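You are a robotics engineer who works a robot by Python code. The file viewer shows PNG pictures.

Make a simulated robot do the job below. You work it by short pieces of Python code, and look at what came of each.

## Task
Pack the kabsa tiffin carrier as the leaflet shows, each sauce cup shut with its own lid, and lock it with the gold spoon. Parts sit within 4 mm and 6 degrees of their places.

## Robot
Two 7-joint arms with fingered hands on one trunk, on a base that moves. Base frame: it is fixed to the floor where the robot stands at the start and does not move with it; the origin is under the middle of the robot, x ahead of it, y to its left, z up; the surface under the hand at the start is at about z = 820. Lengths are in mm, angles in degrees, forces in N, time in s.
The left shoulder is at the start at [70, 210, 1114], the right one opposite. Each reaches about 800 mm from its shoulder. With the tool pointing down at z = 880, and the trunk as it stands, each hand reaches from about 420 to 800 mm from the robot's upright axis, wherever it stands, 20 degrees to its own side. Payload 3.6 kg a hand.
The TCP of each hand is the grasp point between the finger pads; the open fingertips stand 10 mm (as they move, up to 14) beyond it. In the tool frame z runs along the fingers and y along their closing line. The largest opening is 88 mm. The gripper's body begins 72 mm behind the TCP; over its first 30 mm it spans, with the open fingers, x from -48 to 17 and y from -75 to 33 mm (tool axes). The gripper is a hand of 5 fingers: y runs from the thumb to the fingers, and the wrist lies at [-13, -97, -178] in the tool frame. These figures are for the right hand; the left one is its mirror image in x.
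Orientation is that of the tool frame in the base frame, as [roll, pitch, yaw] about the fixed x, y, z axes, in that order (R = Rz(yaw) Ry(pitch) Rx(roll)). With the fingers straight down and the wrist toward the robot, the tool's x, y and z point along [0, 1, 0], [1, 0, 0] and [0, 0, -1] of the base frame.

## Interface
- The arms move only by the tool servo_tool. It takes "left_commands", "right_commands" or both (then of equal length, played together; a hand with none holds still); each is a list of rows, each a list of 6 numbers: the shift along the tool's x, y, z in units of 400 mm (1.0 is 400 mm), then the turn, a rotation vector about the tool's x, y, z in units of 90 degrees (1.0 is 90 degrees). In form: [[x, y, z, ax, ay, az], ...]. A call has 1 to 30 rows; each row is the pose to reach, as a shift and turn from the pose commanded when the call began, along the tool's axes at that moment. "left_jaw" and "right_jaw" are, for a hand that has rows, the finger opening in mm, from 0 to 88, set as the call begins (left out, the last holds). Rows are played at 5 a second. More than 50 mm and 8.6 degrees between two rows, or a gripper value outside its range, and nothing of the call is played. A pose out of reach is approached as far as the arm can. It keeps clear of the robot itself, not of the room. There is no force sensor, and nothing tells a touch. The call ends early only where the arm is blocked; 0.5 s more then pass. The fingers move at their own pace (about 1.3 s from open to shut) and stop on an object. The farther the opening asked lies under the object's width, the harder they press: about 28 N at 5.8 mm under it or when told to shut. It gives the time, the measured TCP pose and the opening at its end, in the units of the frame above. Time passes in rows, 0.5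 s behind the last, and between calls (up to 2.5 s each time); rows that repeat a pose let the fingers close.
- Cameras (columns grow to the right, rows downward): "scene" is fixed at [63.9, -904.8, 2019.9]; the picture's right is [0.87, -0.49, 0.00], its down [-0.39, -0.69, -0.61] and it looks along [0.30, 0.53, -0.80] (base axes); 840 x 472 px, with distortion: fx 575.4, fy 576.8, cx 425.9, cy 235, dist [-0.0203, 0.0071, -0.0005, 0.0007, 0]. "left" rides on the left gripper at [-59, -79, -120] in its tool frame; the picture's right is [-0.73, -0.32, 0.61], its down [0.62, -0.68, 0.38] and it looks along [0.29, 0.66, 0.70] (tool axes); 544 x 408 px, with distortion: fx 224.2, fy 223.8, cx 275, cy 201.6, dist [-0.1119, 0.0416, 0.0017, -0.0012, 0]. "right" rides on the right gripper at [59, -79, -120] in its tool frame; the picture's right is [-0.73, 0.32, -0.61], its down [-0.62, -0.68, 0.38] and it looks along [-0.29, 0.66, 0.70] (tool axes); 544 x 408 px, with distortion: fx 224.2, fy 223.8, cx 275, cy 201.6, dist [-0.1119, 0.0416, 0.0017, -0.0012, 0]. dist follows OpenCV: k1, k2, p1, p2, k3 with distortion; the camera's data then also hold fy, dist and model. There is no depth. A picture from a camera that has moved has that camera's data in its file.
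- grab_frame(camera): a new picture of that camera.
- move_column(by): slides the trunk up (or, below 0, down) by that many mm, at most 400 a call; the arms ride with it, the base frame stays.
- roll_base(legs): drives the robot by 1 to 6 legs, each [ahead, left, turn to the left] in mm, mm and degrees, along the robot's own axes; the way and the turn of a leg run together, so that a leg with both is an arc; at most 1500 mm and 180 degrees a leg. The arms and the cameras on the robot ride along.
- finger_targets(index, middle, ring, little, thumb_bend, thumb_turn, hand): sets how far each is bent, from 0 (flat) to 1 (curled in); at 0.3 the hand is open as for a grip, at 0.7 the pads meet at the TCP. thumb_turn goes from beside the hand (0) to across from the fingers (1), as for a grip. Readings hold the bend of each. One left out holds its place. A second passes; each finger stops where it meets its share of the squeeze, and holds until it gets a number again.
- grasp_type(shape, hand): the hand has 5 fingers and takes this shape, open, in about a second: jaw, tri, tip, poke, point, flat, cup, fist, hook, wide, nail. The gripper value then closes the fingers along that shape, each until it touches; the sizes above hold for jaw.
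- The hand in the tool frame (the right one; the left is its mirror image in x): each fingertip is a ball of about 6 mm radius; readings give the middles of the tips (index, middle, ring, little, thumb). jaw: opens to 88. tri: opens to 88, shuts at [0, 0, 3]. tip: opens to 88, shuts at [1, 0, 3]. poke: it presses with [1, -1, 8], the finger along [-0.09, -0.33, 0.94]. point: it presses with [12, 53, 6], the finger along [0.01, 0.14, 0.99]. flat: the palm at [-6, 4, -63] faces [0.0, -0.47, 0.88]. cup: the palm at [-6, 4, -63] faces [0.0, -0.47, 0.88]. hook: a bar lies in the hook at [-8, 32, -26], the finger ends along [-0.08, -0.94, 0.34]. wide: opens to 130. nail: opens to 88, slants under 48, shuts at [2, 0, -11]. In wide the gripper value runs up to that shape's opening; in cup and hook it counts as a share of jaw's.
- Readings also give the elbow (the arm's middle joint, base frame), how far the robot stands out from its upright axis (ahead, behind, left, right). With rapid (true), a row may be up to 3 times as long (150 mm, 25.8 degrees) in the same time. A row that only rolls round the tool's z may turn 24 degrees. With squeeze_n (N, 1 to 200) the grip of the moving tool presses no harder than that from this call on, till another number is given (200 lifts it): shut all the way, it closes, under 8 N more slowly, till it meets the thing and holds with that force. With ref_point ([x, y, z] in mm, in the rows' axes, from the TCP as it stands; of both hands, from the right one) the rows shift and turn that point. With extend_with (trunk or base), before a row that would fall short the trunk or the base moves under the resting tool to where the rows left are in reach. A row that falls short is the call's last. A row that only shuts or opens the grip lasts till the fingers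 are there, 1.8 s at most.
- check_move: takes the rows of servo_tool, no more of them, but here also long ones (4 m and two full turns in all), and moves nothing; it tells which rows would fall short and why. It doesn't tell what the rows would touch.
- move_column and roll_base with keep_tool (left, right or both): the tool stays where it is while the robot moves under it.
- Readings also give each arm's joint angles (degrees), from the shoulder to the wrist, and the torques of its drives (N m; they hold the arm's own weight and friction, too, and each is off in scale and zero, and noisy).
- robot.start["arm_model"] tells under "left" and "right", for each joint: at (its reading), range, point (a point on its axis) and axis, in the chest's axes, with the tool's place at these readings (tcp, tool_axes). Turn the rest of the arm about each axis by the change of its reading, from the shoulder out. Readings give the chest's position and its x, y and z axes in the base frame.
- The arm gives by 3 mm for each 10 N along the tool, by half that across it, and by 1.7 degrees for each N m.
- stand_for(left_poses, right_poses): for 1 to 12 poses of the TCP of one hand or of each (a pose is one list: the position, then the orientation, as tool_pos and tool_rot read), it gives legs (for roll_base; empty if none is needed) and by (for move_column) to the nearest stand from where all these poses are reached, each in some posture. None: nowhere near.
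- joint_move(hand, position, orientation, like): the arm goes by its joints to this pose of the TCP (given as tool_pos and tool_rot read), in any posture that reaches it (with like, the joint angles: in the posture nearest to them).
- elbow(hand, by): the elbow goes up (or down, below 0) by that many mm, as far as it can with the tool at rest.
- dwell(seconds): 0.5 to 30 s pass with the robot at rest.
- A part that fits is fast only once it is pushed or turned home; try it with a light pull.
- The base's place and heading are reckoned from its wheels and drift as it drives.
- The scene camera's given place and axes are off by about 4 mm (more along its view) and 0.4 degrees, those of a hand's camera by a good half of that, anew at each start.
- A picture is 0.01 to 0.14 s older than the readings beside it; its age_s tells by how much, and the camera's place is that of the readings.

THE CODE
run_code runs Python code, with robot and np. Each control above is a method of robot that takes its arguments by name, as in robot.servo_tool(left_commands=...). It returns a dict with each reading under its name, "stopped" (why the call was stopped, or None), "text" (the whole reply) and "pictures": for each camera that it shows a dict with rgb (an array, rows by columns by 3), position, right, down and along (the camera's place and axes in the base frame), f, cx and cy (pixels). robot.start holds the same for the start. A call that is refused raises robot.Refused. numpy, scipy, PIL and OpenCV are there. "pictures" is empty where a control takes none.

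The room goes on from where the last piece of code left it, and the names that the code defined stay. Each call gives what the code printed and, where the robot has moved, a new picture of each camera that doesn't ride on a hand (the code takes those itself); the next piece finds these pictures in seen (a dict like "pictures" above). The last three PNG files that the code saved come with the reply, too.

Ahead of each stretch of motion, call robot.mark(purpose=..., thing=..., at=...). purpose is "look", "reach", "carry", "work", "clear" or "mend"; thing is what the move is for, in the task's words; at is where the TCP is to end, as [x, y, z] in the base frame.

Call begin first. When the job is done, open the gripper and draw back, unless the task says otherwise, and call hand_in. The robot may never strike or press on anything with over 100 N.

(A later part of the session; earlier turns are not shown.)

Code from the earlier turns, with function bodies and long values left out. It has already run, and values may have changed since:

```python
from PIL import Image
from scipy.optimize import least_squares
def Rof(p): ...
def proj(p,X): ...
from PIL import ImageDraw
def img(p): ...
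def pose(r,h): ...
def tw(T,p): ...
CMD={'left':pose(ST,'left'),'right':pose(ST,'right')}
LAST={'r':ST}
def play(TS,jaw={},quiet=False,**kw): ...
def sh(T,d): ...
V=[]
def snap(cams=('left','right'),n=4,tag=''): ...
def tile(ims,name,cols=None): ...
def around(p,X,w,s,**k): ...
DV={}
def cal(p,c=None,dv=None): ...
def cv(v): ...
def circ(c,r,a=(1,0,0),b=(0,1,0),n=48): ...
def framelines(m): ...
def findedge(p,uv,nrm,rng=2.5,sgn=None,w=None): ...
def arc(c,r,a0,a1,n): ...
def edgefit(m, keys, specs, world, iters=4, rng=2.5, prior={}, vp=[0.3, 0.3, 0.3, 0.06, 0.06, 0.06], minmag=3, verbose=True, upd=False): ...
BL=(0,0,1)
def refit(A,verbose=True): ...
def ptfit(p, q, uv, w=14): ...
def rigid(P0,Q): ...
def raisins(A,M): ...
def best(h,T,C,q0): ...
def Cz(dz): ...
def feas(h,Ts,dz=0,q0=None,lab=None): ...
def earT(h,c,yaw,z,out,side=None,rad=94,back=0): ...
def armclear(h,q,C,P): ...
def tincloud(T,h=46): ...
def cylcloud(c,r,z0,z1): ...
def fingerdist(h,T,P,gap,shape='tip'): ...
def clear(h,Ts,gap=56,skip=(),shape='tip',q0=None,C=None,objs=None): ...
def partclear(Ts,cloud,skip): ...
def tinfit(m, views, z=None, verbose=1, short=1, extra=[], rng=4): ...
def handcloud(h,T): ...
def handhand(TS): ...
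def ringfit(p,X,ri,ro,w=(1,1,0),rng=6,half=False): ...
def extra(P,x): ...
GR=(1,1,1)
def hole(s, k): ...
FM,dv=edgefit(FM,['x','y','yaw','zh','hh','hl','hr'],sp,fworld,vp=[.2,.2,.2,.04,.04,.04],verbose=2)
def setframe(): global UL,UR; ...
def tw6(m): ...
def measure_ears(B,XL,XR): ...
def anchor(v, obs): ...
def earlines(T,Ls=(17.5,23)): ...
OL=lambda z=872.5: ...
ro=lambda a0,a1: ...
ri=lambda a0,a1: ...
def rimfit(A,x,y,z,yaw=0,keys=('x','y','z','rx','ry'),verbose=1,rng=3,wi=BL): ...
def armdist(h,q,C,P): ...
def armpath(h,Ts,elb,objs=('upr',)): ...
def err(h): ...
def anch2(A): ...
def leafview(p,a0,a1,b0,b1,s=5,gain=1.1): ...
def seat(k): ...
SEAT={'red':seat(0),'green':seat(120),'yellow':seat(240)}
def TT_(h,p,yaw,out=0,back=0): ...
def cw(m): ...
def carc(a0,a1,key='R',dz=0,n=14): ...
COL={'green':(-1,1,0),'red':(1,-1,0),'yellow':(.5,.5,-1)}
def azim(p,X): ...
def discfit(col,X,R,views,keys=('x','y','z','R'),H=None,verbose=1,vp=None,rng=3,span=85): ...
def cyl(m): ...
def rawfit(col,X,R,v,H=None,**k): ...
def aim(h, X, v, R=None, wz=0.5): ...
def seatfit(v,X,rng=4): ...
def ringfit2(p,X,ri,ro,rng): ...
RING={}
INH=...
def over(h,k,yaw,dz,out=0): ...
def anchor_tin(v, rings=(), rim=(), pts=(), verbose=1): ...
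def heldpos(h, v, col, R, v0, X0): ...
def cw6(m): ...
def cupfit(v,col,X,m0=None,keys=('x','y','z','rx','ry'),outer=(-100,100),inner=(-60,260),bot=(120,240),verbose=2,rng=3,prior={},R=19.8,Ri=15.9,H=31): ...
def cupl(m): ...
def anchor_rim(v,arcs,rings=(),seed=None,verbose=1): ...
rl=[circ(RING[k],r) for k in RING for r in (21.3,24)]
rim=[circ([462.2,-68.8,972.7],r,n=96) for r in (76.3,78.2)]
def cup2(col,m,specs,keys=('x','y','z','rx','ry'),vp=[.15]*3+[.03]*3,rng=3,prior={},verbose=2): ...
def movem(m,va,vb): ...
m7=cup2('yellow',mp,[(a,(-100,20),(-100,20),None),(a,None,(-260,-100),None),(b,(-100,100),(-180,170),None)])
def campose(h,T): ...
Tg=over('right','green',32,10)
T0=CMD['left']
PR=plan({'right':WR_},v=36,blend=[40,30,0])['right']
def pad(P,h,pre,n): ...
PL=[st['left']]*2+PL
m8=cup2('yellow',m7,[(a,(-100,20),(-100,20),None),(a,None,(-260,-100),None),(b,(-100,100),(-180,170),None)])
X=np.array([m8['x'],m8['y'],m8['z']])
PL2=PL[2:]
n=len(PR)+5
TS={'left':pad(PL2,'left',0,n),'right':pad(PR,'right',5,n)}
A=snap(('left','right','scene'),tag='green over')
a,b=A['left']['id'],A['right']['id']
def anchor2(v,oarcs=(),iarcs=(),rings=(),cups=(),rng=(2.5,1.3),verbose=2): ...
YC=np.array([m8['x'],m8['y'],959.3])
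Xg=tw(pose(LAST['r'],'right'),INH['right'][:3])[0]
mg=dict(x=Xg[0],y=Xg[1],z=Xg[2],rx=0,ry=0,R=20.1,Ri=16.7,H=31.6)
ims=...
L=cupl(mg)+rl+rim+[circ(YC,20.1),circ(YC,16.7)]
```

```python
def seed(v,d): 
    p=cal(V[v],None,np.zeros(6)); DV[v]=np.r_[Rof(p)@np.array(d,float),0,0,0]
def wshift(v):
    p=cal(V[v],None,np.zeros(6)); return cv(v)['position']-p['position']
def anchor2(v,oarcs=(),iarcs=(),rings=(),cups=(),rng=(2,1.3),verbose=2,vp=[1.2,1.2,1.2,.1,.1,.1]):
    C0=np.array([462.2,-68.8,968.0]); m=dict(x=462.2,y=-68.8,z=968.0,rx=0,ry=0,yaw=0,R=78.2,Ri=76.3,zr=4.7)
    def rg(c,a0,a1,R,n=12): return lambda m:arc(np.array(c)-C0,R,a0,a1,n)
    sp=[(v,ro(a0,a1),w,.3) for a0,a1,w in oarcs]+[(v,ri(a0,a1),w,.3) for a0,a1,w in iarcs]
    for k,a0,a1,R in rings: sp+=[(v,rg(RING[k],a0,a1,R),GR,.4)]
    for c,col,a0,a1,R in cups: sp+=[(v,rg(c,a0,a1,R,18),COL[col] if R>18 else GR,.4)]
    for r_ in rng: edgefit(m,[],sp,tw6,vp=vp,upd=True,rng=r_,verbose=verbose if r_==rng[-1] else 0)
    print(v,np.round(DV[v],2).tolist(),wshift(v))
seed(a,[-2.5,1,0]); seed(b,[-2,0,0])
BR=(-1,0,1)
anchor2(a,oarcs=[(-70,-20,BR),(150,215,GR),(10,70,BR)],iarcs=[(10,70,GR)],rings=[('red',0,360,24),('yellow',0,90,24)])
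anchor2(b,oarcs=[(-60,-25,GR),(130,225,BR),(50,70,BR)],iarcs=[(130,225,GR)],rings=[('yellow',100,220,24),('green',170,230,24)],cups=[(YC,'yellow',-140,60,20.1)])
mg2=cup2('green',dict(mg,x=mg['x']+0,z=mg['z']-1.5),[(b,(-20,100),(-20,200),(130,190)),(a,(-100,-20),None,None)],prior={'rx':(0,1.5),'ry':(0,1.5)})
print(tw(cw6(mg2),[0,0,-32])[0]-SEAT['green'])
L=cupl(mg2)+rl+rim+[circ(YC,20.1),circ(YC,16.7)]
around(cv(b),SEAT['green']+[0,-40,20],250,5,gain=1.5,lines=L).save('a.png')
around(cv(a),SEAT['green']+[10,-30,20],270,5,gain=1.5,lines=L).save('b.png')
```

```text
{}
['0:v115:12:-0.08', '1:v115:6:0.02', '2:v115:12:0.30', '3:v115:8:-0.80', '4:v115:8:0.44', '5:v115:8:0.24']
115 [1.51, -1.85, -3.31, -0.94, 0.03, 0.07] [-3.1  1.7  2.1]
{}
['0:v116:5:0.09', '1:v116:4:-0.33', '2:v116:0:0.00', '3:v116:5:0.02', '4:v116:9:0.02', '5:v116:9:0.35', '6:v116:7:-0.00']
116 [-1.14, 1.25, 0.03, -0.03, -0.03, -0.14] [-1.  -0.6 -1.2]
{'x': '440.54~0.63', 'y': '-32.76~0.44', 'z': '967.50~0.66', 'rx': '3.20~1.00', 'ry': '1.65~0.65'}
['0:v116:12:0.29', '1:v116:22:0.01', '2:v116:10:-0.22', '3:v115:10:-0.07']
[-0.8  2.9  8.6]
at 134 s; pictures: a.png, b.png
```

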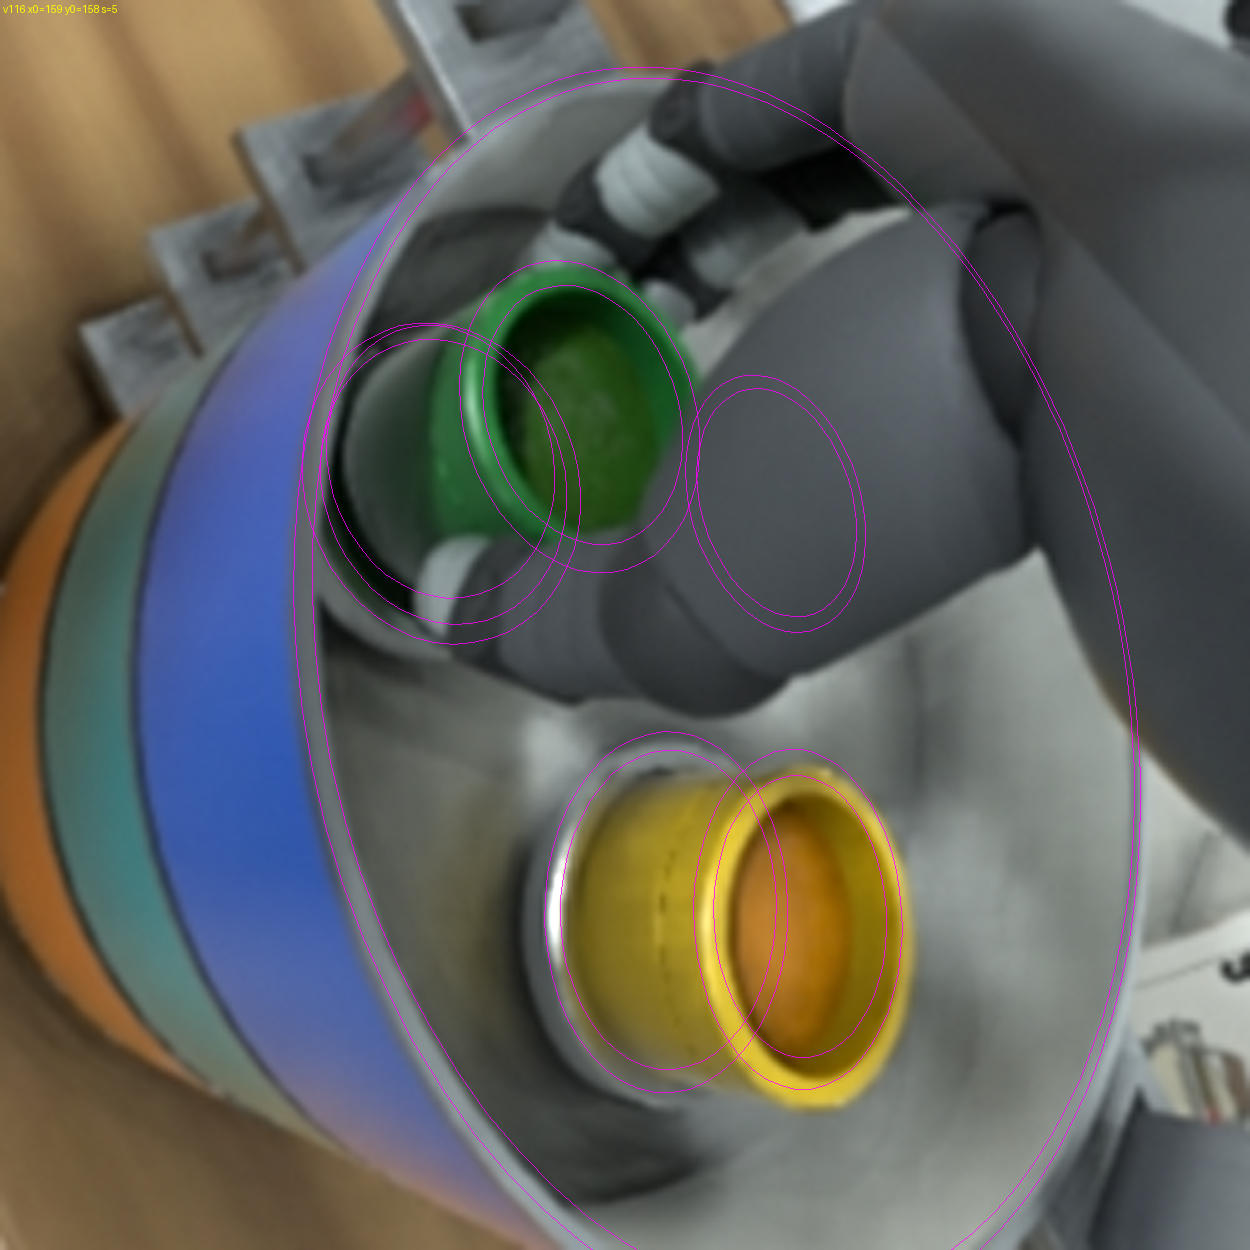

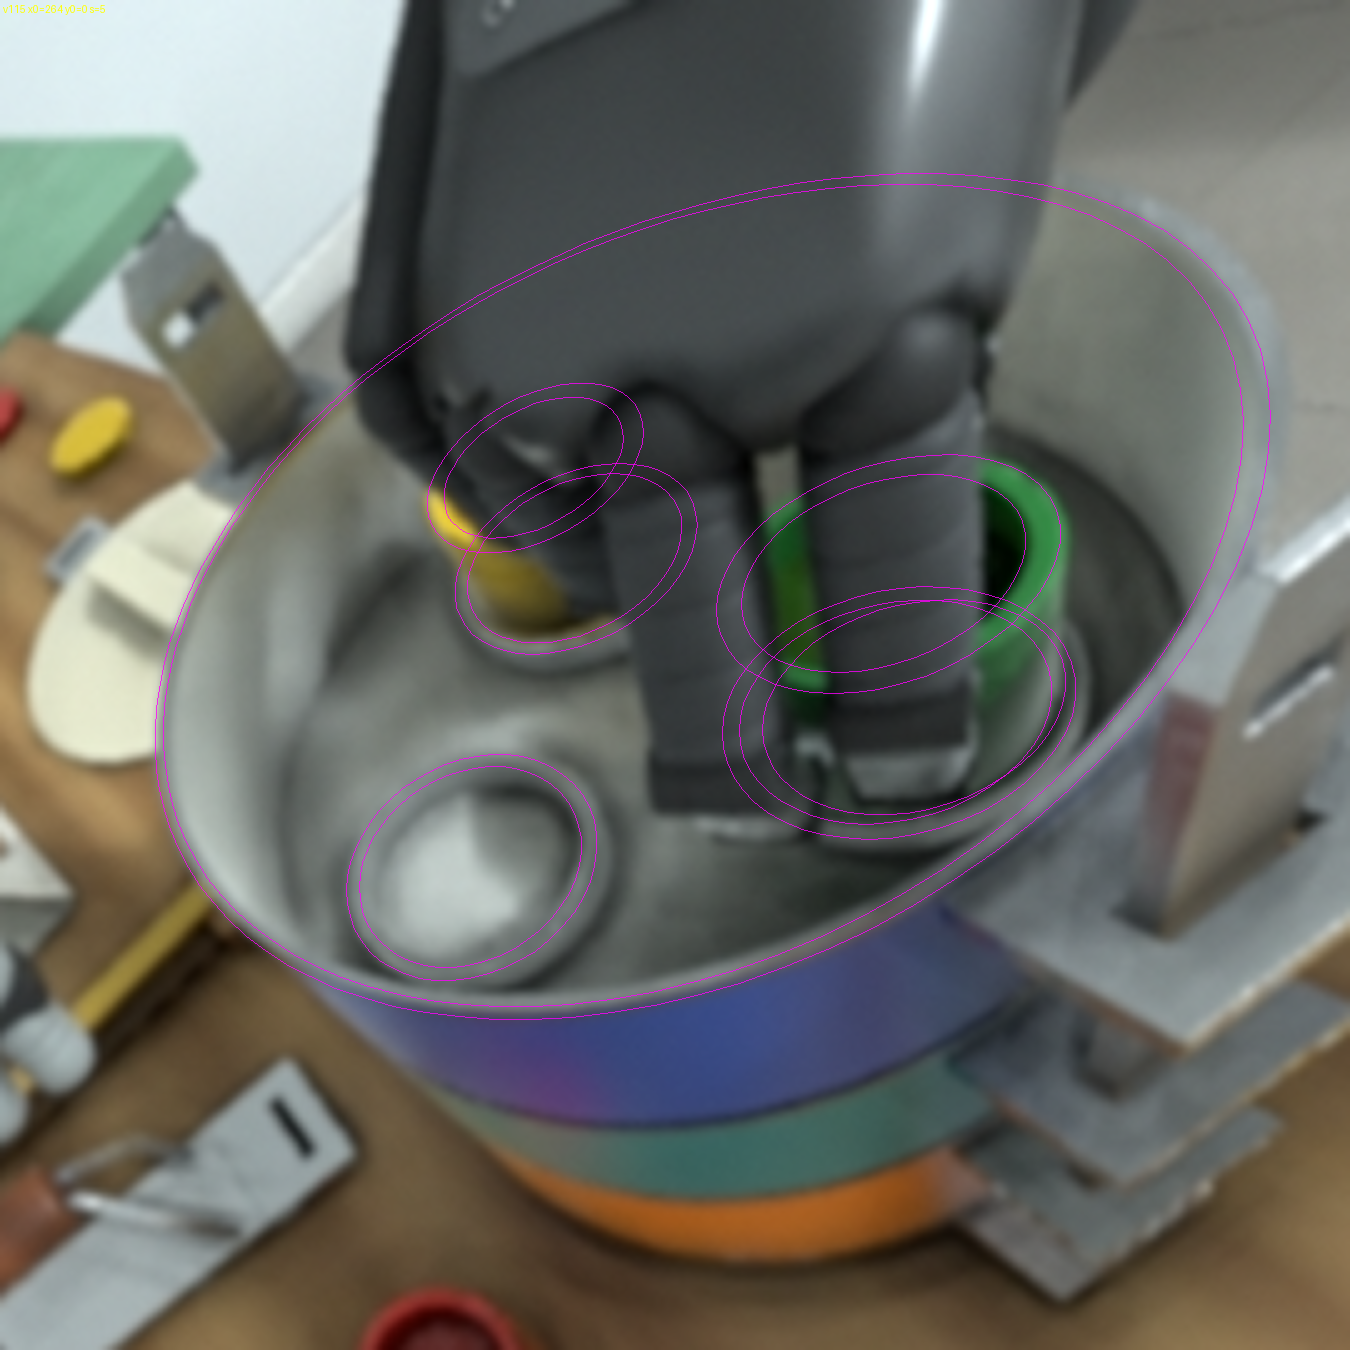

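```python
_fe=findedge if not hasattr(findedge,'wrapped') else _fe
def findedge(p,uv,nrm,rng=2.5,sgn=None,w=None):
    if w is not None and len(w)==4: return _fe(p,uv,nrm,rng,w[3],w[:3])
    return _fe(p,uv,nrm,rng,sgn,w)
findedge.wrapped=True
UP=(1,1,1,1); DN=(1,1,1,-1); TOBLUE=(-1,0,1,1); TOWOOD=(1,0,-1,1)
OUT={k:(*COL[k],-1) for k in COL}
def A_(cx,cy,cz,R,a0,a1,n=12):
    g=lambda m,k:m[k] if isinstance(k,str) else k
    return lambda m:arc([g(m,cx),g(m,cy),g(m,cz)],g(m,R),a0,a1,n)
I4=lambda m:np.eye(4)
TM=dict(x=462.2,y=-68.8,z=972.7,R=78.2,Ri=76.3,rz=933.6,r1=21.3,r2=24,cz=959.3,cR=20.1,cRi=16.7,ycx=YC[0],ycy=YC[1])
for k in RING: TM[k[0]+'rx'],TM[k[0]+'ry']=RING[k][:2]
RO=lambda a0,a1,n=14:A_('x','y','z','R',a0,a1,n); RI=lambda a0,a1,n=14:A_('x','y','z','Ri',a0,a1,n)
G1=lambda k,a0,a1:A_(k+'rx',k+'ry','rz','r1',a0,a1); G2=lambda k,a0,a1:A_(k+'rx',k+'ry','rz','r2',a0,a1)
CO=lambda k,a0,a1:A_(k+'cx',k+'cy','cz','cR',a0,a1,16); CI=lambda k,a0,a1:A_(k+'cx',k+'cy','cz','cRi',a0,a1,16)
def drawspec(v,sp,m,X,w,s,gain=1.5):
    p=cv(v); im=around(p,X,w,s,gain=gain); d=ImageDraw.Draw(im)
    u,v_=proj(p,X)[0]; H_,W_=p['rgb'].shape[:2]; x0=int(np.clip(u-w/2,0,W_-w)); y0=int(np.clip(v_-w/2,0,H_-w))
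    for i,(vv,fn,ww,sg) in enumerate(sp):
        if vv!=v: continue
        Xs,Tn=fn(m); uv=proj(p,Xs); tt=proj(p,Xs+.3*Tn)-uv; tt/=np.linalg.norm(tt,axis=1,keepdims=True); n=np.c_[-tt[:,1],tt[:,0]]
        o,mg_=findedge(p,uv,n,2.5,w=ww); f=lambda q:(q-[x0,y0]+.5)*s-.5
        d.line([tuple(q) for q in f(uv)],fill=(255,0,255)); d.text(tuple(f(uv)[0]),str(i),fill=(255,255,0))
        for q,g in zip(f(uv+o[:,None]*n),mg_):
            if g>3: d.ellipse([q[0]-2,q[1]-2,q[0]+2,q[1]+2],outline=(0,255,255))
    return im
spb=[(b,RO(130,225),TOBLUE,.3),(b,RI(140,185),UP,.3),(b,RO(-62,-30),UP,.3),(b,RO(50,66),TOWOOD,.3),(b,CO('y',-130,55),OUT['yellow'],.3),(b,CI('y',80,230),UP,.3),(b,G1('g',180,235),UP,.3),(b,G1('y',50,100),UP,.3),(b,G2('y',35,80),DN,.4)]
spa=[(a,RO(-72,-25),UP,.3),(a,RO(0,85),TOBLUE,.3),(a,RI(15,80),UP,.3),(a,RO(160,215),DN,.3),(a,RI(120,170),UP,.4),(a,G1('r',0,350),UP,.4),(a,G2('r',150,330),DN,.4),(a,G1('g',50,140),UP,.3),(a,G1('y',20,90),UP,.4)]
seed(a,[-1.5,1,0]); seed(b,[-1,0,-.5])
for r_ in (3,2): mm,_=edgefit(TM,['ycx','ycy','cz'],spa+spb,I4,rng=r_,vp=[1.5]*3+[.1]*3,upd=True,verbose=2,prior={'ycx':(442.8,.7),'ycy':(-105.5,.7),'cz':(959.3,.7)})
for v in (a,b): print(np.round(DV[v],2).tolist(),wshift(v))
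drawspec(b,spa+spb,mm,SEAT['green']+[0,-40,20],250,5).save('a.png'); drawspec(a,spa+spb,mm,SEAT['green']+[10,-30,20],270,5).save('b.png')
```

```text
{'ycx': '443.34~0.51', 'ycy': '-106.00~0.44', 'cz': '959.87~0.62'}
['0:v115:12:-0.11', '1:v115:9:-0.42', '2:v115:8:1.16', '3:v115:2:-0.35', '4:v115:7:0.63', '5:v115:5:0.97', '6:v115:8:-0.29', '7:v115:10:-0.49', '8:v115:6:0.75', '9:v116:2:-1.72', '10:v116:14:0.31', '11:v116:6:0.01', '12:v116:0:0.00', '13:v116:16:0.05', '14:v116:16:0.01', '15:v116:9:-0.87', '16:v116:12:0.15', '17:v116:11:-0.99']
{'ycx': '443.13~0.46', 'ycy': '-105.92~0.42', 'cz': '959.80~0.55'}
['0:v115:13:-0.22', '1:v115:9:-0.49', '2:v115:8:1.02', '3:v115:5:0.20', '4:v115:7:0.43', '5:v115:5:1.03', '6:v115:8:-0.24', '7:v115:11:-0.40', '8:v115:5:0.68', '9:v116:1:-1.75', '10:v116:14:0.18', '11:v116:6:-0.02', '12:v116:0:0.00', '13:v116:16:0.03', '14:v116:16:0.00', '15:v116:11:-0.67', '16:v116:12:0.05', '17:v116:11:-0.95']
[1.03, 1.36, -0.08, -0.23, 0.16, -0.41] [ 0.2  1.3 -1.1]
[-2.26, -1.9, 0.03, -0.17, 0.47, 0.44] [-1.   2.7 -0.7]
at 134 s; pictures: a.png, b.png
```

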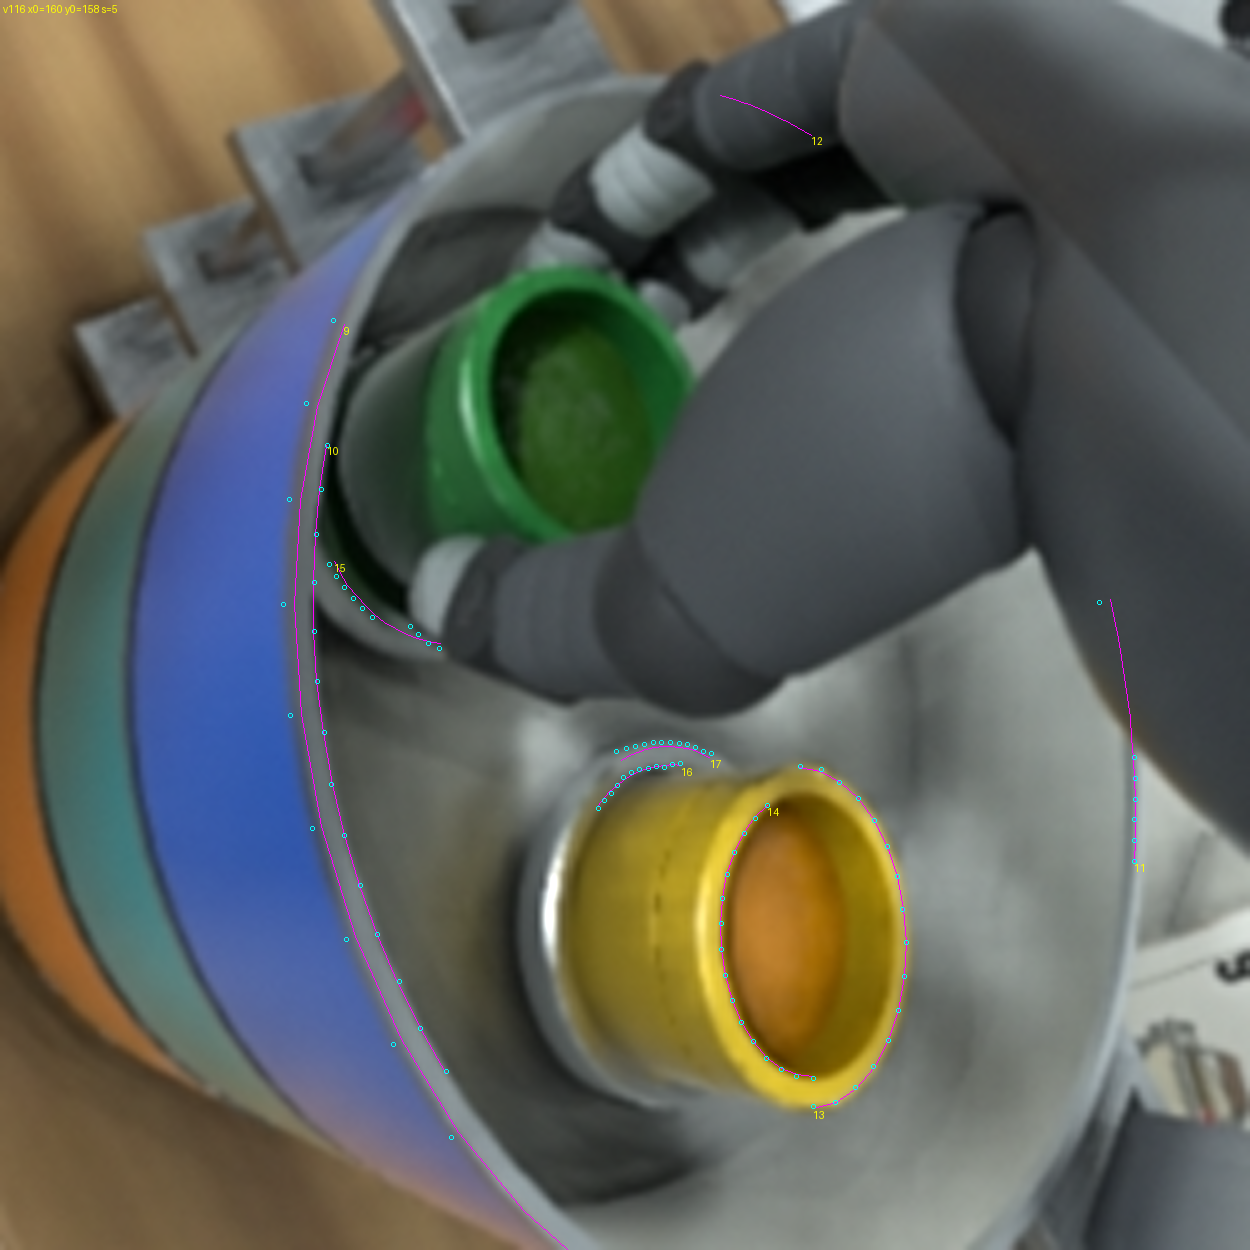

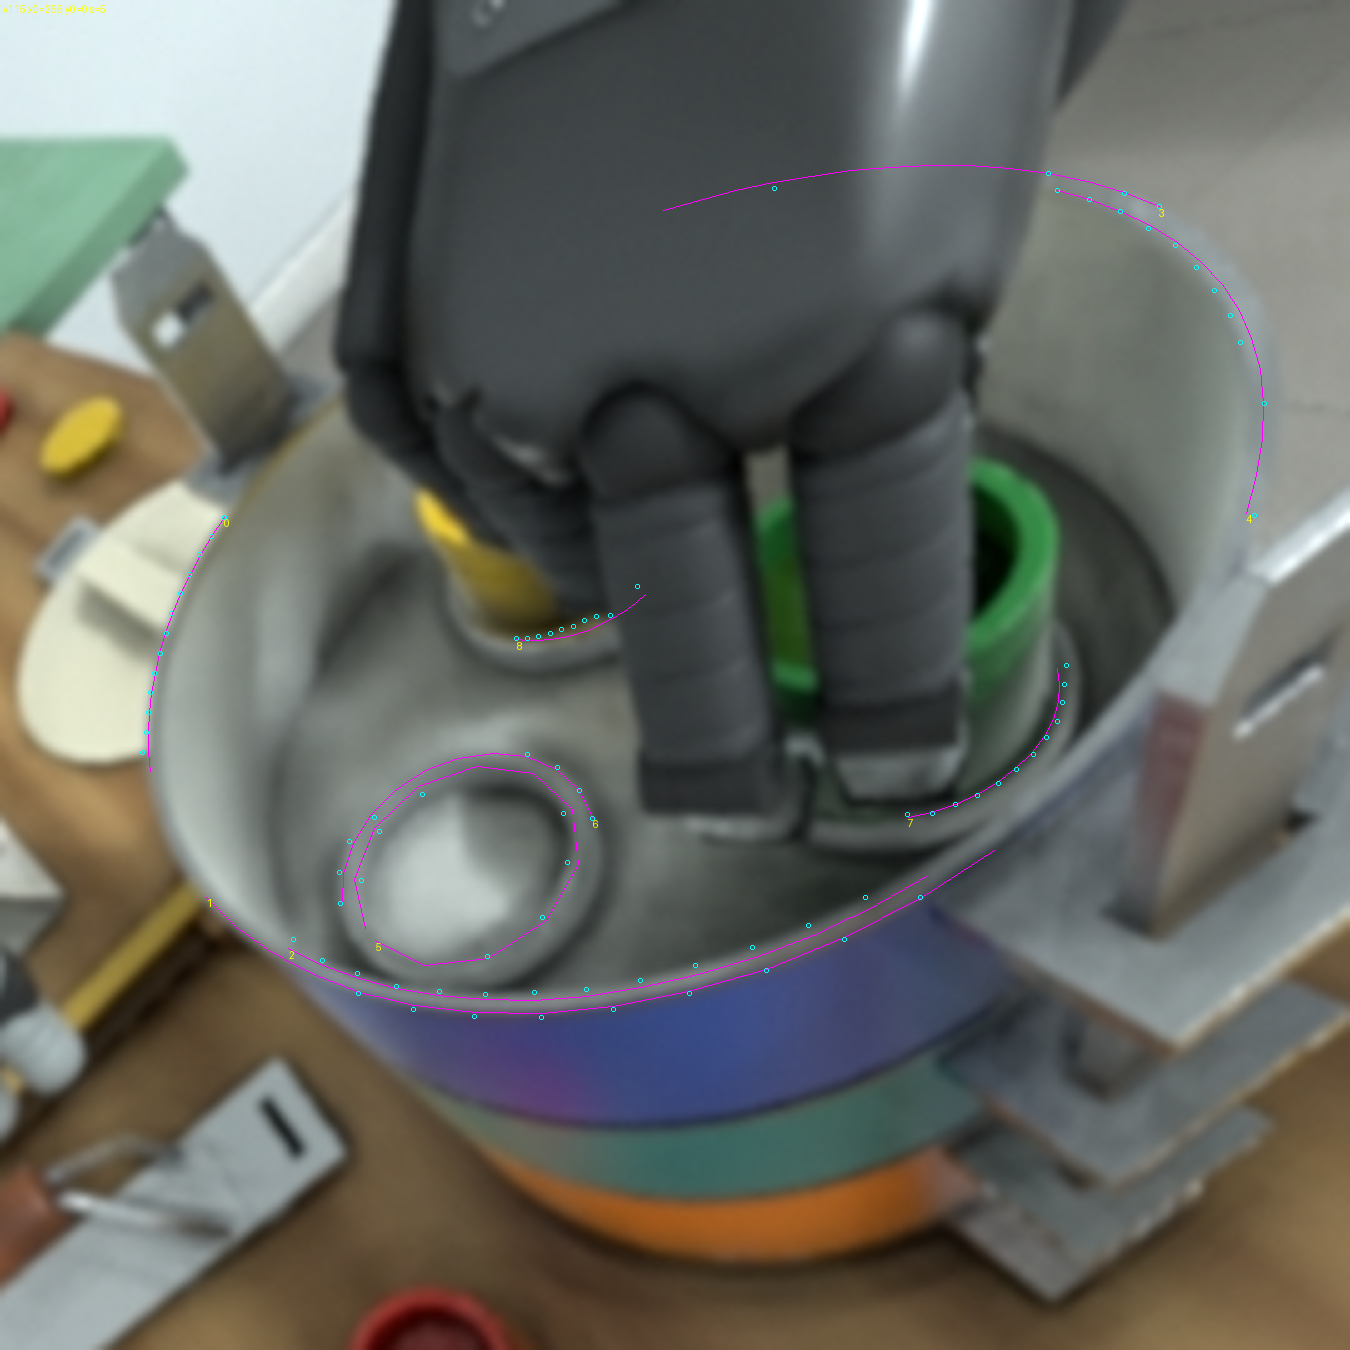

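```python
def CT(key,a0,a1,dz=None,n=16):
    def f(m):
        X,Tn=arc([0,0,-m[dz] if dz else 0],m[key],a0,a1,n); T=cw6(dict(x=m['hx'],y=m['hy'],z=m['hz'],rx=m['hrx'],ry=m['hry'])); return tw(T,X),Tn@T[:3,:3].T
    return f
def CS(v,side,z0,z1,n=8):
    def f(m):
        T=cw6(dict(x=m['hx'],y=m['hy'],z=m['hz'],rx=m['hrx'],ry=m['hry'])); c=tw(np.linalg.inv(T),cv(v)['position'])[0]
        an=np.arctan2(c[1],c[0])+side*np.arccos(m['cR']/np.hypot(c[0],c[1]))
        X=np.array([[m['cR']*np.cos(an),m['cR']*np.sin(an),-z] for z in np.linspace(z0,z1,n)]); return tw(T,X),np.tile(T[:3,2]*side,(n,1))
    return f
TM.update(hx=441,hy=-33,hz=967.5,hrx=0,hry=0,H=31.6,Rb=79.3)
spb=[(b,A_('x','y','z','Rb',130,225,14),TOBLUE,.3),(b,RI(140,185),UP,.3),(b,RO(-62,-45),UP,.3),(b,RO(85,100),TOWOOD,.3),(b,CO('y',-130,55),OUT['yellow'],.3),(b,CI('y',80,230),UP,.3),(b,G1('g',180,205),UP,.3),(b,G1('y',50,100),UP,.3),(b,G2('y',35,80),DN,.4),
     (b,CT('cR',-20,95),OUT['green'],.25),(b,CT('cRi',60,200),UP,.25),(b,CT('cR',125,185,'H'),DN,.3),(b,CS(b,-1,8,28),None,.3)]
spa=[(a,RO(-72,-25),UP,.3),(a,A_('x','y','z','Rb',0,85,14),TOBLUE,.4),(a,RI(15,80),UP,.3),(a,RO(160,178),DN,.3),(a,RI(140,175),UP,.4),(a,G1('r',0,350),UP,.4),(a,G2('r',150,330),DN,.4),(a,G1('g',50,140),UP,.3),(a,G1('y',20,70),UP,.4),
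     (a,CT('cR',135,205),OUT['green'],.25),(a,CT('cRi',95,190),UP,.25),(a,CT('cRi',15,35,n=4),UP,.3),(a,CS(a,1,4,20),None,.4)]
pri={'ycx':(442.8,.7),'ycy':(-105.5,.7),'cz':(959.3,.7),'hrx':(0,1.5),'hry':(0,1.5),'r1':(21.2,.4),'r2':(24.2,.4),'rz':(933.6,.5),'Rb':(79,.6),'Ri':(76,.5),'H':(31.6,.6),'grx':(440.4,.3),'gry':(-33.8,.3)}
for vp in ([1.5]*3+[.02]*3,[1.5]*3+[.06]*3,[1.5]*3+[.12]*3):
    seed(a,[-1.5,1,0]); seed(b,[-1,1,-.5]); mm=dict(TM)
    for r_ in (3,2):
        mm,dv=edgefit(mm,list(pri)+['hx','hy','hz'],spa+spb,I4,rng=r_,vp=vp,upd=False,verbose=2 if r_==2 else 0,prior=pri,iters=5)
    for v in (a,b): DV[v]=DV[v]+dv[v]; print(np.round(DV[v],2).tolist(),wshift(v))
    print('BOTTOM',tw(cw6(dict(x=mm['hx'],y=mm['hy'],z=mm['hz'],rx=mm['hrx'],ry=mm['hry'])),[0,0,-32])[0]-[mm['grx'],mm['gry'],mm['rz']-6.5])
tile([drawspec(b,spa+spb,mm,SEAT['green']+[0,0,25],110,8),drawspec(a,spa+spb,mm,SEAT['green']+[0,0,25],110,8)],'a.png')
```

```text
{'ycx': '441.91~0.63', 'ycy': '-106.74~0.52', 'cz': '959.91~0.64', 'hrx': '1.36~0.54', 'hry': '0.62~0.44', 'r1': '20.49~0.19', 'r2': '23.57~0.25', 'rz': '933.10~0.49', 'Rb': '80.75~0.40', 'Ri': '78.07~0.39', 'H': '31.81~0.45', 'grx': '436.51~0.31', 'gry': '-32.25~0.34', 'hx': '440.56~0.16', 'hy': '-31.55~0.32', 'hz': '968.94~0.27'}
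['0:v115:12:0.37', '1:v115:0:0.00', '2:v115:5:-0.31', '3:v115:5:0.12', '4:v115:3:-1.51', '5:v115:8:-0.02', '6:v115:3:-0.03', '7:v115:12:-0.20', '8:v115:0:0.00', '9:v115:12:-0.02', '10:v115:16:0.28', '11:v115:2:0.41', '12:v115:8:0.25', '13:v116:9:0.01', '14:v116:13:0.60', '15:v116:10:0.10', '16:v116:0:0.00', '17:v116:16:-0.05', '18:v116:16:-0.09', '19:v116:12:-0.11', '20:v116:12:0.41', '21:v116:12:0.10', '22:v116:15:0.15', '23:v116:16:-0.20', '24:v116:16:0.00', '25:v116:8:-0.34']
[2.31, 0.08, -2.38, -0.0, -0.0, 0.0] [-2.1  2.6  0.2]
[-2.41, -0.8, -2.36, 0.0, 0.01, -0.0] [-3.1  1.6  0.5]
BOTTOM [ 3.7  1.5 10.4]
{'ycx': '443.50~0.49', 'ycy': '-106.61~0.46', 'cz': '959.73~0.57', 'hrx': '0.97~0.50', 'hry': '0.99~0.44', 'r1': '20.68~0.21', 'r2': '24.31~0.19', 'rz': '932.72~0.40', 'Rb': '79.00~0.20', 'Ri': '76.08~0.16', 'H': '31.63~0.40', 'grx': '438.74~0.31', 'gry': '-32.62~0.30', 'hx': '442.95~0.16', 'hy': '-31.79~0.25', 'hz': '967.83~0.18'}
['0:v115:12:0.26', '1:v115:0:0.00', '2:v115:0:0.00', '3:v115:4:0.05', '4:v115:13:-0.26', '5:v115:9:0.82', '6:v115:4:-0.23', '7:v115:12:-0.28', '8:v115:4:0.30', '9:v115:12:-0.05', '10:v115:16:0.21', '11:v115:0:0.00', '12:v115:8:0.11', '13:v116:9:-0.00', '14:v116:13:0.16', '15:v116:11:0.07', '16:v116:0:0.00', '17:v116:16:0.08', '18:v116:16:0.04', '19:v116:12:-0.19', '20:v116:12:0.29', '21:v116:12:-0.01', '22:v116:15:0.12', '23:v116:16:-0.10', '24:v116:16:0.03', '25:v116:8:-0.23']
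[1.78, 1.79, -0.64, -0.01, -0.05, -0.0] [-0.2  2.2 -1.3]
[-1.46, -0.62, -0.15, 0.01, 0.08, 0.03] [-0.9  1.2 -0.5]
BOTTOM [3.7 1.4 9.6]
{'ycx': '443.30~0.45', 'ycy': '-106.64~0.44', 'cz': '959.56~0.53', 'hrx': '0.53~0.54', 'hry': '1.19~0.49', 'r1': '20.59~0.21', 'r2': '24.22~0.23', 'rz': '933.87~0.35', 'Rb': '79.13~0.21', 'Ri': '76.32~0.16', 'H': '30.85~0.59', 'grx': '438.20~0.35', 'gry': '-33.28~0.30', 'hx': '441.97~0.24', 'hy': '-32.21~0.30', 'hz': '968.70~0.26'}
['0:v115:12:0.28', '1:v115:0:0.00', '2:v115:6:-0.36', '3:v115:5:-0.22', '4:v115:13:-0.03', '5:v115:9:0.63', '6:v115:5:-0.50', '7:v115:12:-0.18', '8:v115:11:0.84', '9:v115:12:-0.08', '10:v115:16:0.36', '11:v115:1:-1.27', '12:v115:8:0.44', '13:v116:9:0.01', '14:v116:13:0.27', '15:v116:11:-0.03', '16:v116:0:0.00', '17:v116:16:0.10', '18:v116:16:0.04', '19:v116:12:-0.13', '20:v116:12:-0.00', '21:v116:12:0.16', '22:v116:14:0.13', '23:v116:16:-0.13', '24:v116:16:0.06', '25:v116:8:-0.32']
[4.61, -5.95, -2.26, -1.3, -0.9, 0.97] [-7.8 -0.4  1.1]
[-2.49, -0.09, 0.46, 0.04, 0.47, 0.05] [-1.3  1.2 -1.8]
BOTTOM [3.1 1.4 9.3]
at 134 s; pictures: a.png
```

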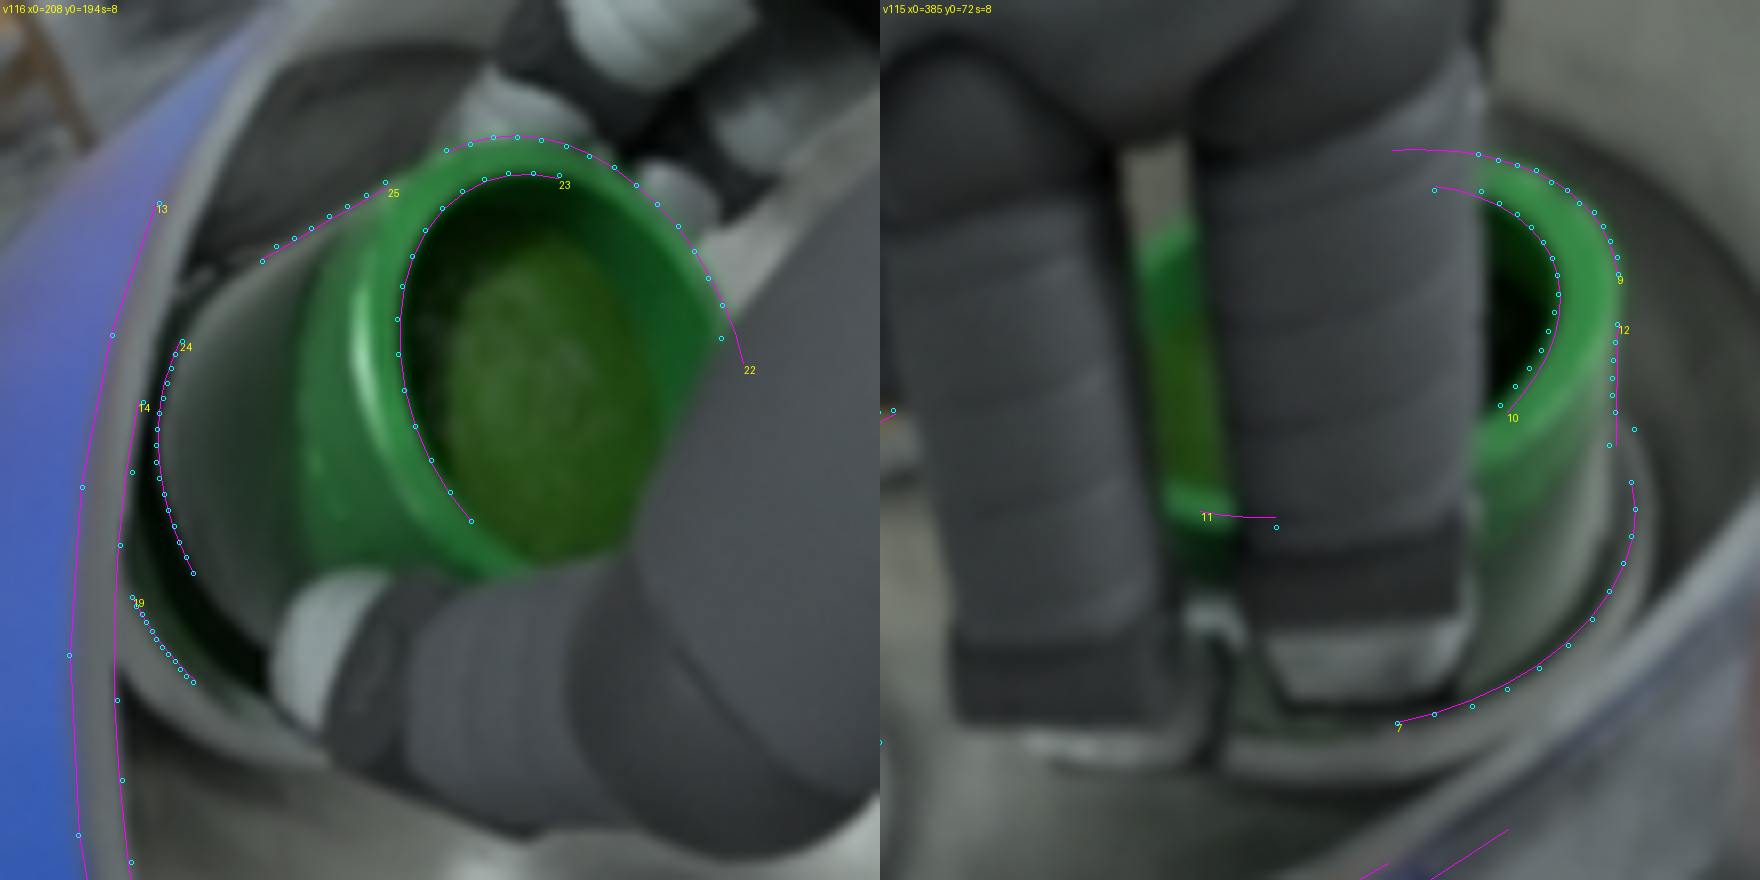

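```python
def efit(m,keys,specs,world=I4,rngs=(3,2.5,2,1.8,1.8),prior={},vp=[1.3]*3+[.08]*3,minmag=3,verbose=1,upd=True,fixed=()):
    m=dict(m); keys=list(keys); vs=sorted({s[0] for s in specs}-set(fixed)); dv={v:DV.get(v,np.zeros(6)).copy() for v in {s[0] for s in specs}}
    for rng in rngs:
        meas=[]; ps={v:cal(V[v],None,d) for v,d in dv.items()}
        for v,fn,w,sg in specs:
            p=ps[v]; X,Tn=fn(m); T=world(m); uv=proj(p,tw(T,X)); tt=proj(p,tw(T,X+.3*Tn))-uv; tt/=np.linalg.norm(tt,axis=1,keepdims=True)
            n=np.c_[-tt[:,1],tt[:,0]]; o,mg=findedge(p,uv,n,rng,w=w)
            H_,W_=p['rgb'].shape[:2]; ok=(mg>minmag)&(uv[:,0]>3)&(uv[:,0]<W_-4)&(uv[:,1]>3)&(uv[:,1]<H_-4)
            meas.append((uv+o[:,None]*n,n,ok))
        def f(x,det=False):
            mm=dict(m); mm.update(zip(keys,x)); T=world(mm); res=[]; pp=dict(ps)
            pp.update({v:cal(V[v],None,x[len(keys)+6*i:][:6]) for i,v in enumerate(vs)})
            for (v,fn,w,sg),(q,n,ok) in zip(specs,meas):
                e=((proj(pp[v],tw(T,fn(mm)[0]))-q)*n).sum(1)[ok]
                if det: res.append(e); continue
                z=e/sg; z=np.sign(z)*np.sqrt(2*(np.sqrt(1+z*z)-1)); res.append(z/np.sqrt(max(1,len(e)/3)))
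            if det: return res
            if vs: res.append(x[len(keys):]/np.tile(vp,len(vs)))
            res.append([(mm[k]-a_)/b_ for k,(a_,b_) in prior.items()])
            return np.concatenate(res)
        s=least_squares(f,np.concatenate([[m[k] for k in keys]]+[dv[v] for v in vs]),max_nfev=15)
        m.update(zip(keys,s.x)); dv.update({v:s.x[len(keys)+6*i:][:6] for i,v in enumerate(vs)})
    if upd:
        for v in vs: DV[v]=dv[v]
    if verbose:
        cov=np.sqrt(np.diag(np.linalg.pinv(s.jac.T@s.jac)))
        print({k:f'{m[k]:.2f}~{c:.2f}' for k,c in zip(keys,cov)})
        if verbose>1: print(*[f'{i}:v{sp[0]}:{len(e)}:{np.mean(e) if len(e) else 0:.2f}' for i,(sp,e) in enumerate(zip(specs,f(s.x,True)))])
        if upd and verbose>1:
            for v in vs: print(v,np.round(DV[v][3:],2).tolist(),wshift(v))
    return m
RB=lambda a0,a1:A_('x','y','z','Rb',a0,a1,14)
sp13=[(113,RB(150,262),TOBLUE,.3),(113,RI(150,250),UP,.3),(113,G1('g',0,350),UP,.3),(113,G2('g',60,330),DN,.4),(113,G1('y',150,200),UP,.4),(113,CO('y',-120,0),OUT['yellow'],.25),(113,CI('y',-250,-30),UP,.25),(113,RO(-85,-65),None,.4),(113,RO(95,125),None,.4)]
sp14=[(114,RB(215,265),TOBLUE,.3),(114,RI(215,265),UP,.3),(114,RO(-10,30),TOWOOD,.3),(114,G1('r',110,220),UP,.4),(114,G2('r',90,190),DN,.4),(114,G1('g',-60,60),UP,.4),(114,CO('y',0,180),OUT['yellow'],.25),(114,CI('y',0,350),UP,.25)]
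seed(a,[-1,1.5,0]); seed(b,[-1,1,-.5]); DV[113]=DV[106].copy()
pri={'ycx':(442.8,1),'ycy':(-105.5,1),'cz':(959.3,1),'hrx':(0,1.5),'hry':(0,1.5),'r1':(21.0,.5),'r2':(24.2,.5),'rz':(933.6,1),'Rb':(79,.6),'Ri':(76,.5),'H':(31.6,.6),'cR':(20.1,.2),'cRi':(16.7,.3)}
for k in RING: pri[k[0]+'rx']=(RING[k][0],.7); pri[k[0]+'ry']=(RING[k][1],.7)
SP=spa+spb+sp13+sp14
mm=efit(TM,list(pri)+['hx','hy','hz'],SP,prior=pri,verbose=2)
hb=lambda m,k:tw(cw6(dict(x=m['hx'],y=m['hy'],z=m['hz'],rx=m['hrx'],ry=m['hry'])),[0,0,-32])[0]-[m[k+'rx'],m[k+'ry'],m['rz']-6.5]
print(hb(mm,'g'))
tile([drawspec(113,SP,mm,[462,-69,950],300,3),drawspec(114,SP,mm,[462,-69,950],180,5)],'a.png')
```

```text
{'ycx': '442.74~0.18', 'ycy': '-106.17~0.13', 'cz': '960.19~0.21', 'hrx': '1.03~0.44', 'hry': '0.67~0.35', 'r1': '21.32~0.10', 'r2': '24.49~0.16', 'rz': '933.08~0.24', 'Rb': '79.08~0.15', 'Ri': '76.09~0.13', 'H': '31.79~0.37', 'cR': '19.89~0.08', 'cRi': '16.48~0.07', 'rrx': '503.56~0.25', 'rry': '-67.34~0.30', 'grx': '439.37~0.16', 'gry': '-32.86~0.17', 'yrx': '441.84~0.22', 'yry': '-105.78~0.25', 'hx': '442.76~0.12', 'hy': '-31.64~0.17', 'hz': '967.81~0.18'}
0:v115:13:0.04 1:v115:9:-0.27 2:v115:13:0.16 3:v115:4:0.08 4:v115:13:-0.32 5:v115:7:1.14 6:v115:7:0.20 7:v115:12:-0.12 8:v115:12:0.38 9:v115:12:-0.06 10:v115:16:0.18 11:v115:2:-0.03 12:v115:8:0.02 13:v116:9:0.07 14:v116:13:0.09 15:v116:11:0.22 16:v116:0:0.00 17:v116:16:-0.16 18:v116:16:0.06 19:v116:12:-0.41 20:v116:12:0.52 21:v116:12:-0.66 22:v116:15:0.09 23:v116:16:-0.08 24:v116:16:0.03 25:v116:8:-0.20 26:v113:6:0.20 27:v113:10:-0.15 28:v113:8:0.15 29:v113:7:0.73 30:v113:12:-0.48 31:v113:16:0.31 32:v113:16:-0.05 33:v113:12:-0.47 34:v113:8:-0.01 35:v114:10:-0.57 36:v114:11:0.48 37:v114:14:-0.15 38:v114:9:0.07 39:v114:10:0.07 40:v114:10:-0.05 41:v114:16:0.22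 42:v114:16:-0.03
113 [-0.02, -0.0, -0.05] [ 0.4 -2.  -1.3]
114 [-0.02, -0.02, -0.03] [ 0.2  1.  -0.9]
115 [-0.02, -0.01, 0.02] [ 0.1  2.4 -1. ]
116 [-0.02, 0.08, 0.06] [-0.9  1.1 -0.7]
[3.  1.8 9.2]
at 134 s; pictures: a.png
```

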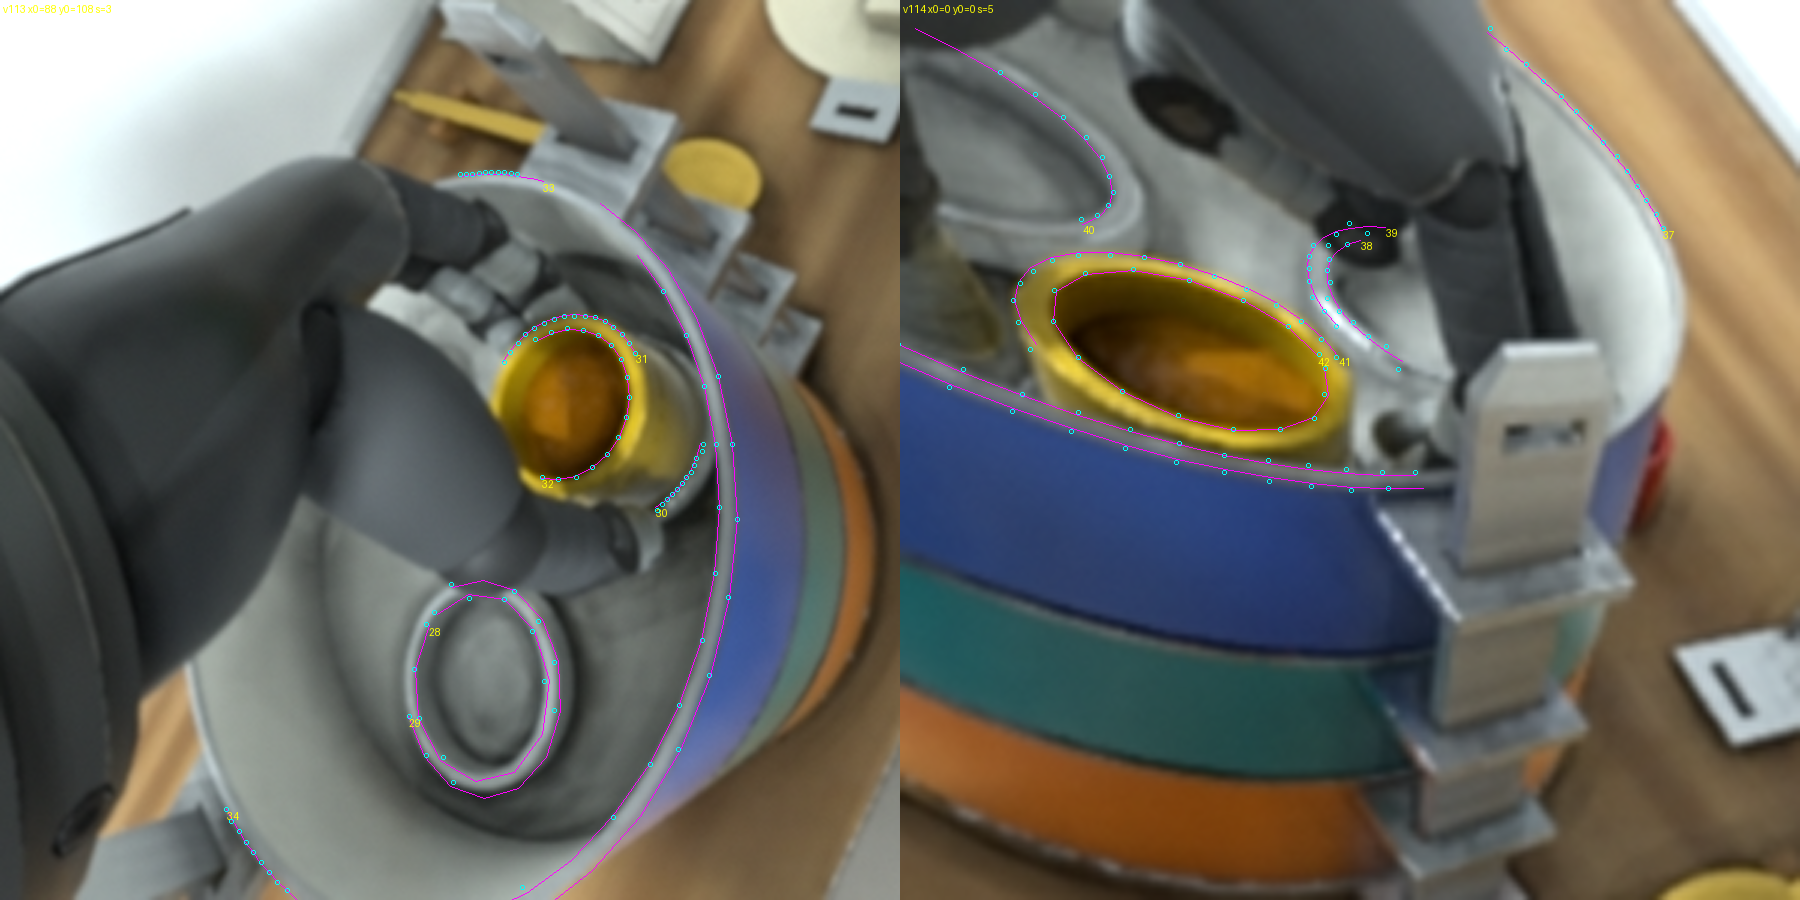

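```python
TM=dict(mm)
for k in RING: RING[k]=np.array([TM[k[0]+'rx'],TM[k[0]+'ry'],TM['rz']]); SEAT[k]=RING[k]-[0,0,6]
T0=CMD['right'].copy(); r0=LAST['r']; a0,b0=a,b
play({'right':[sh(T0,[-2.9,-1.7,-.8]),sh(T0,[-2.9,-1.7,-1.5])]})
A=snap(('left','right'),tag='green over2'); a,b=A['left']['id'],A['right']['id']
def reuse(sp,mp): return [(mp[s[0]],)+tuple(s[1:]) for s in sp if s[0] in mp]
DV[a]=DV[a0].copy(); DV[b]=DV[b0].copy()
m0=dict(TM,hx=TM['hx']-2.5,hy=TM['hy']-1.5,hz=TM['hz']-1.3)
m1=efit(m0,['hx','hy','hz','hrx','hry'],reuse(spa+spb,{a0:a,b0:b}),prior={'hrx':(1,1),'hry':(.6,1)},verbose=2)
print(hb(m1,'g'))
tile([drawspec(v,reuse(spa+spb,{a0:a,b0:b}),m1,SEAT['green']+[0,0,25],110,8) for v in (b,a)],'a.png')
```

```text
t 134.6 stopped None chest [4.4, -1.2, 1161.3]
  right [440.6 -33.7 958.8] err [0.8 0.9 0.6] [-0.22, -0.02, -0.3] gap 31.9 q [91.0, 40.0, -96.0, 128.0, 54.0, -67.0, 65.0]
{'hx': '440.72~0.10', 'hy': '-34.10~0.13', 'hz': '965.35~0.14', 'hrx': '2.77~0.39', 'hry': '2.26~0.31'}
0:v118:13:0.07 1:v118:9:-0.26 2:v118:14:0.28 3:v118:6:-0.10 4:v118:13:-0.01 5:v118:8:0.98 6:v118:7:0.23 7:v118:12:-0.16 8:v118:12:0.51 9:v118:11:0.01 10:v118:15:0.12 11:v118:2:0.01 12:v118:8:-0.10 13:v119:9:0.07 14:v119:14:0.06 15:v119:8:0.11 16:v119:0:0.00 17:v119:16:-0.03 18:v119:16:0.05 19:v119:12:-0.65 20:v119:12:0.59 21:v119:12:-1.11 22:v119:15:0.10 23:v119:16:0.01 24:v119:10:-0.55 25:v119:8:-0.04
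118 [-0.02, -0.01, 0.03] [ 0.1  2.3 -1.2]
119 [-0.02, 0.05, 0.08] [-0.6  0.5 -2.3]
[0.1 0.3 6.8]
at 135 s; pictures: scene, a.png
```

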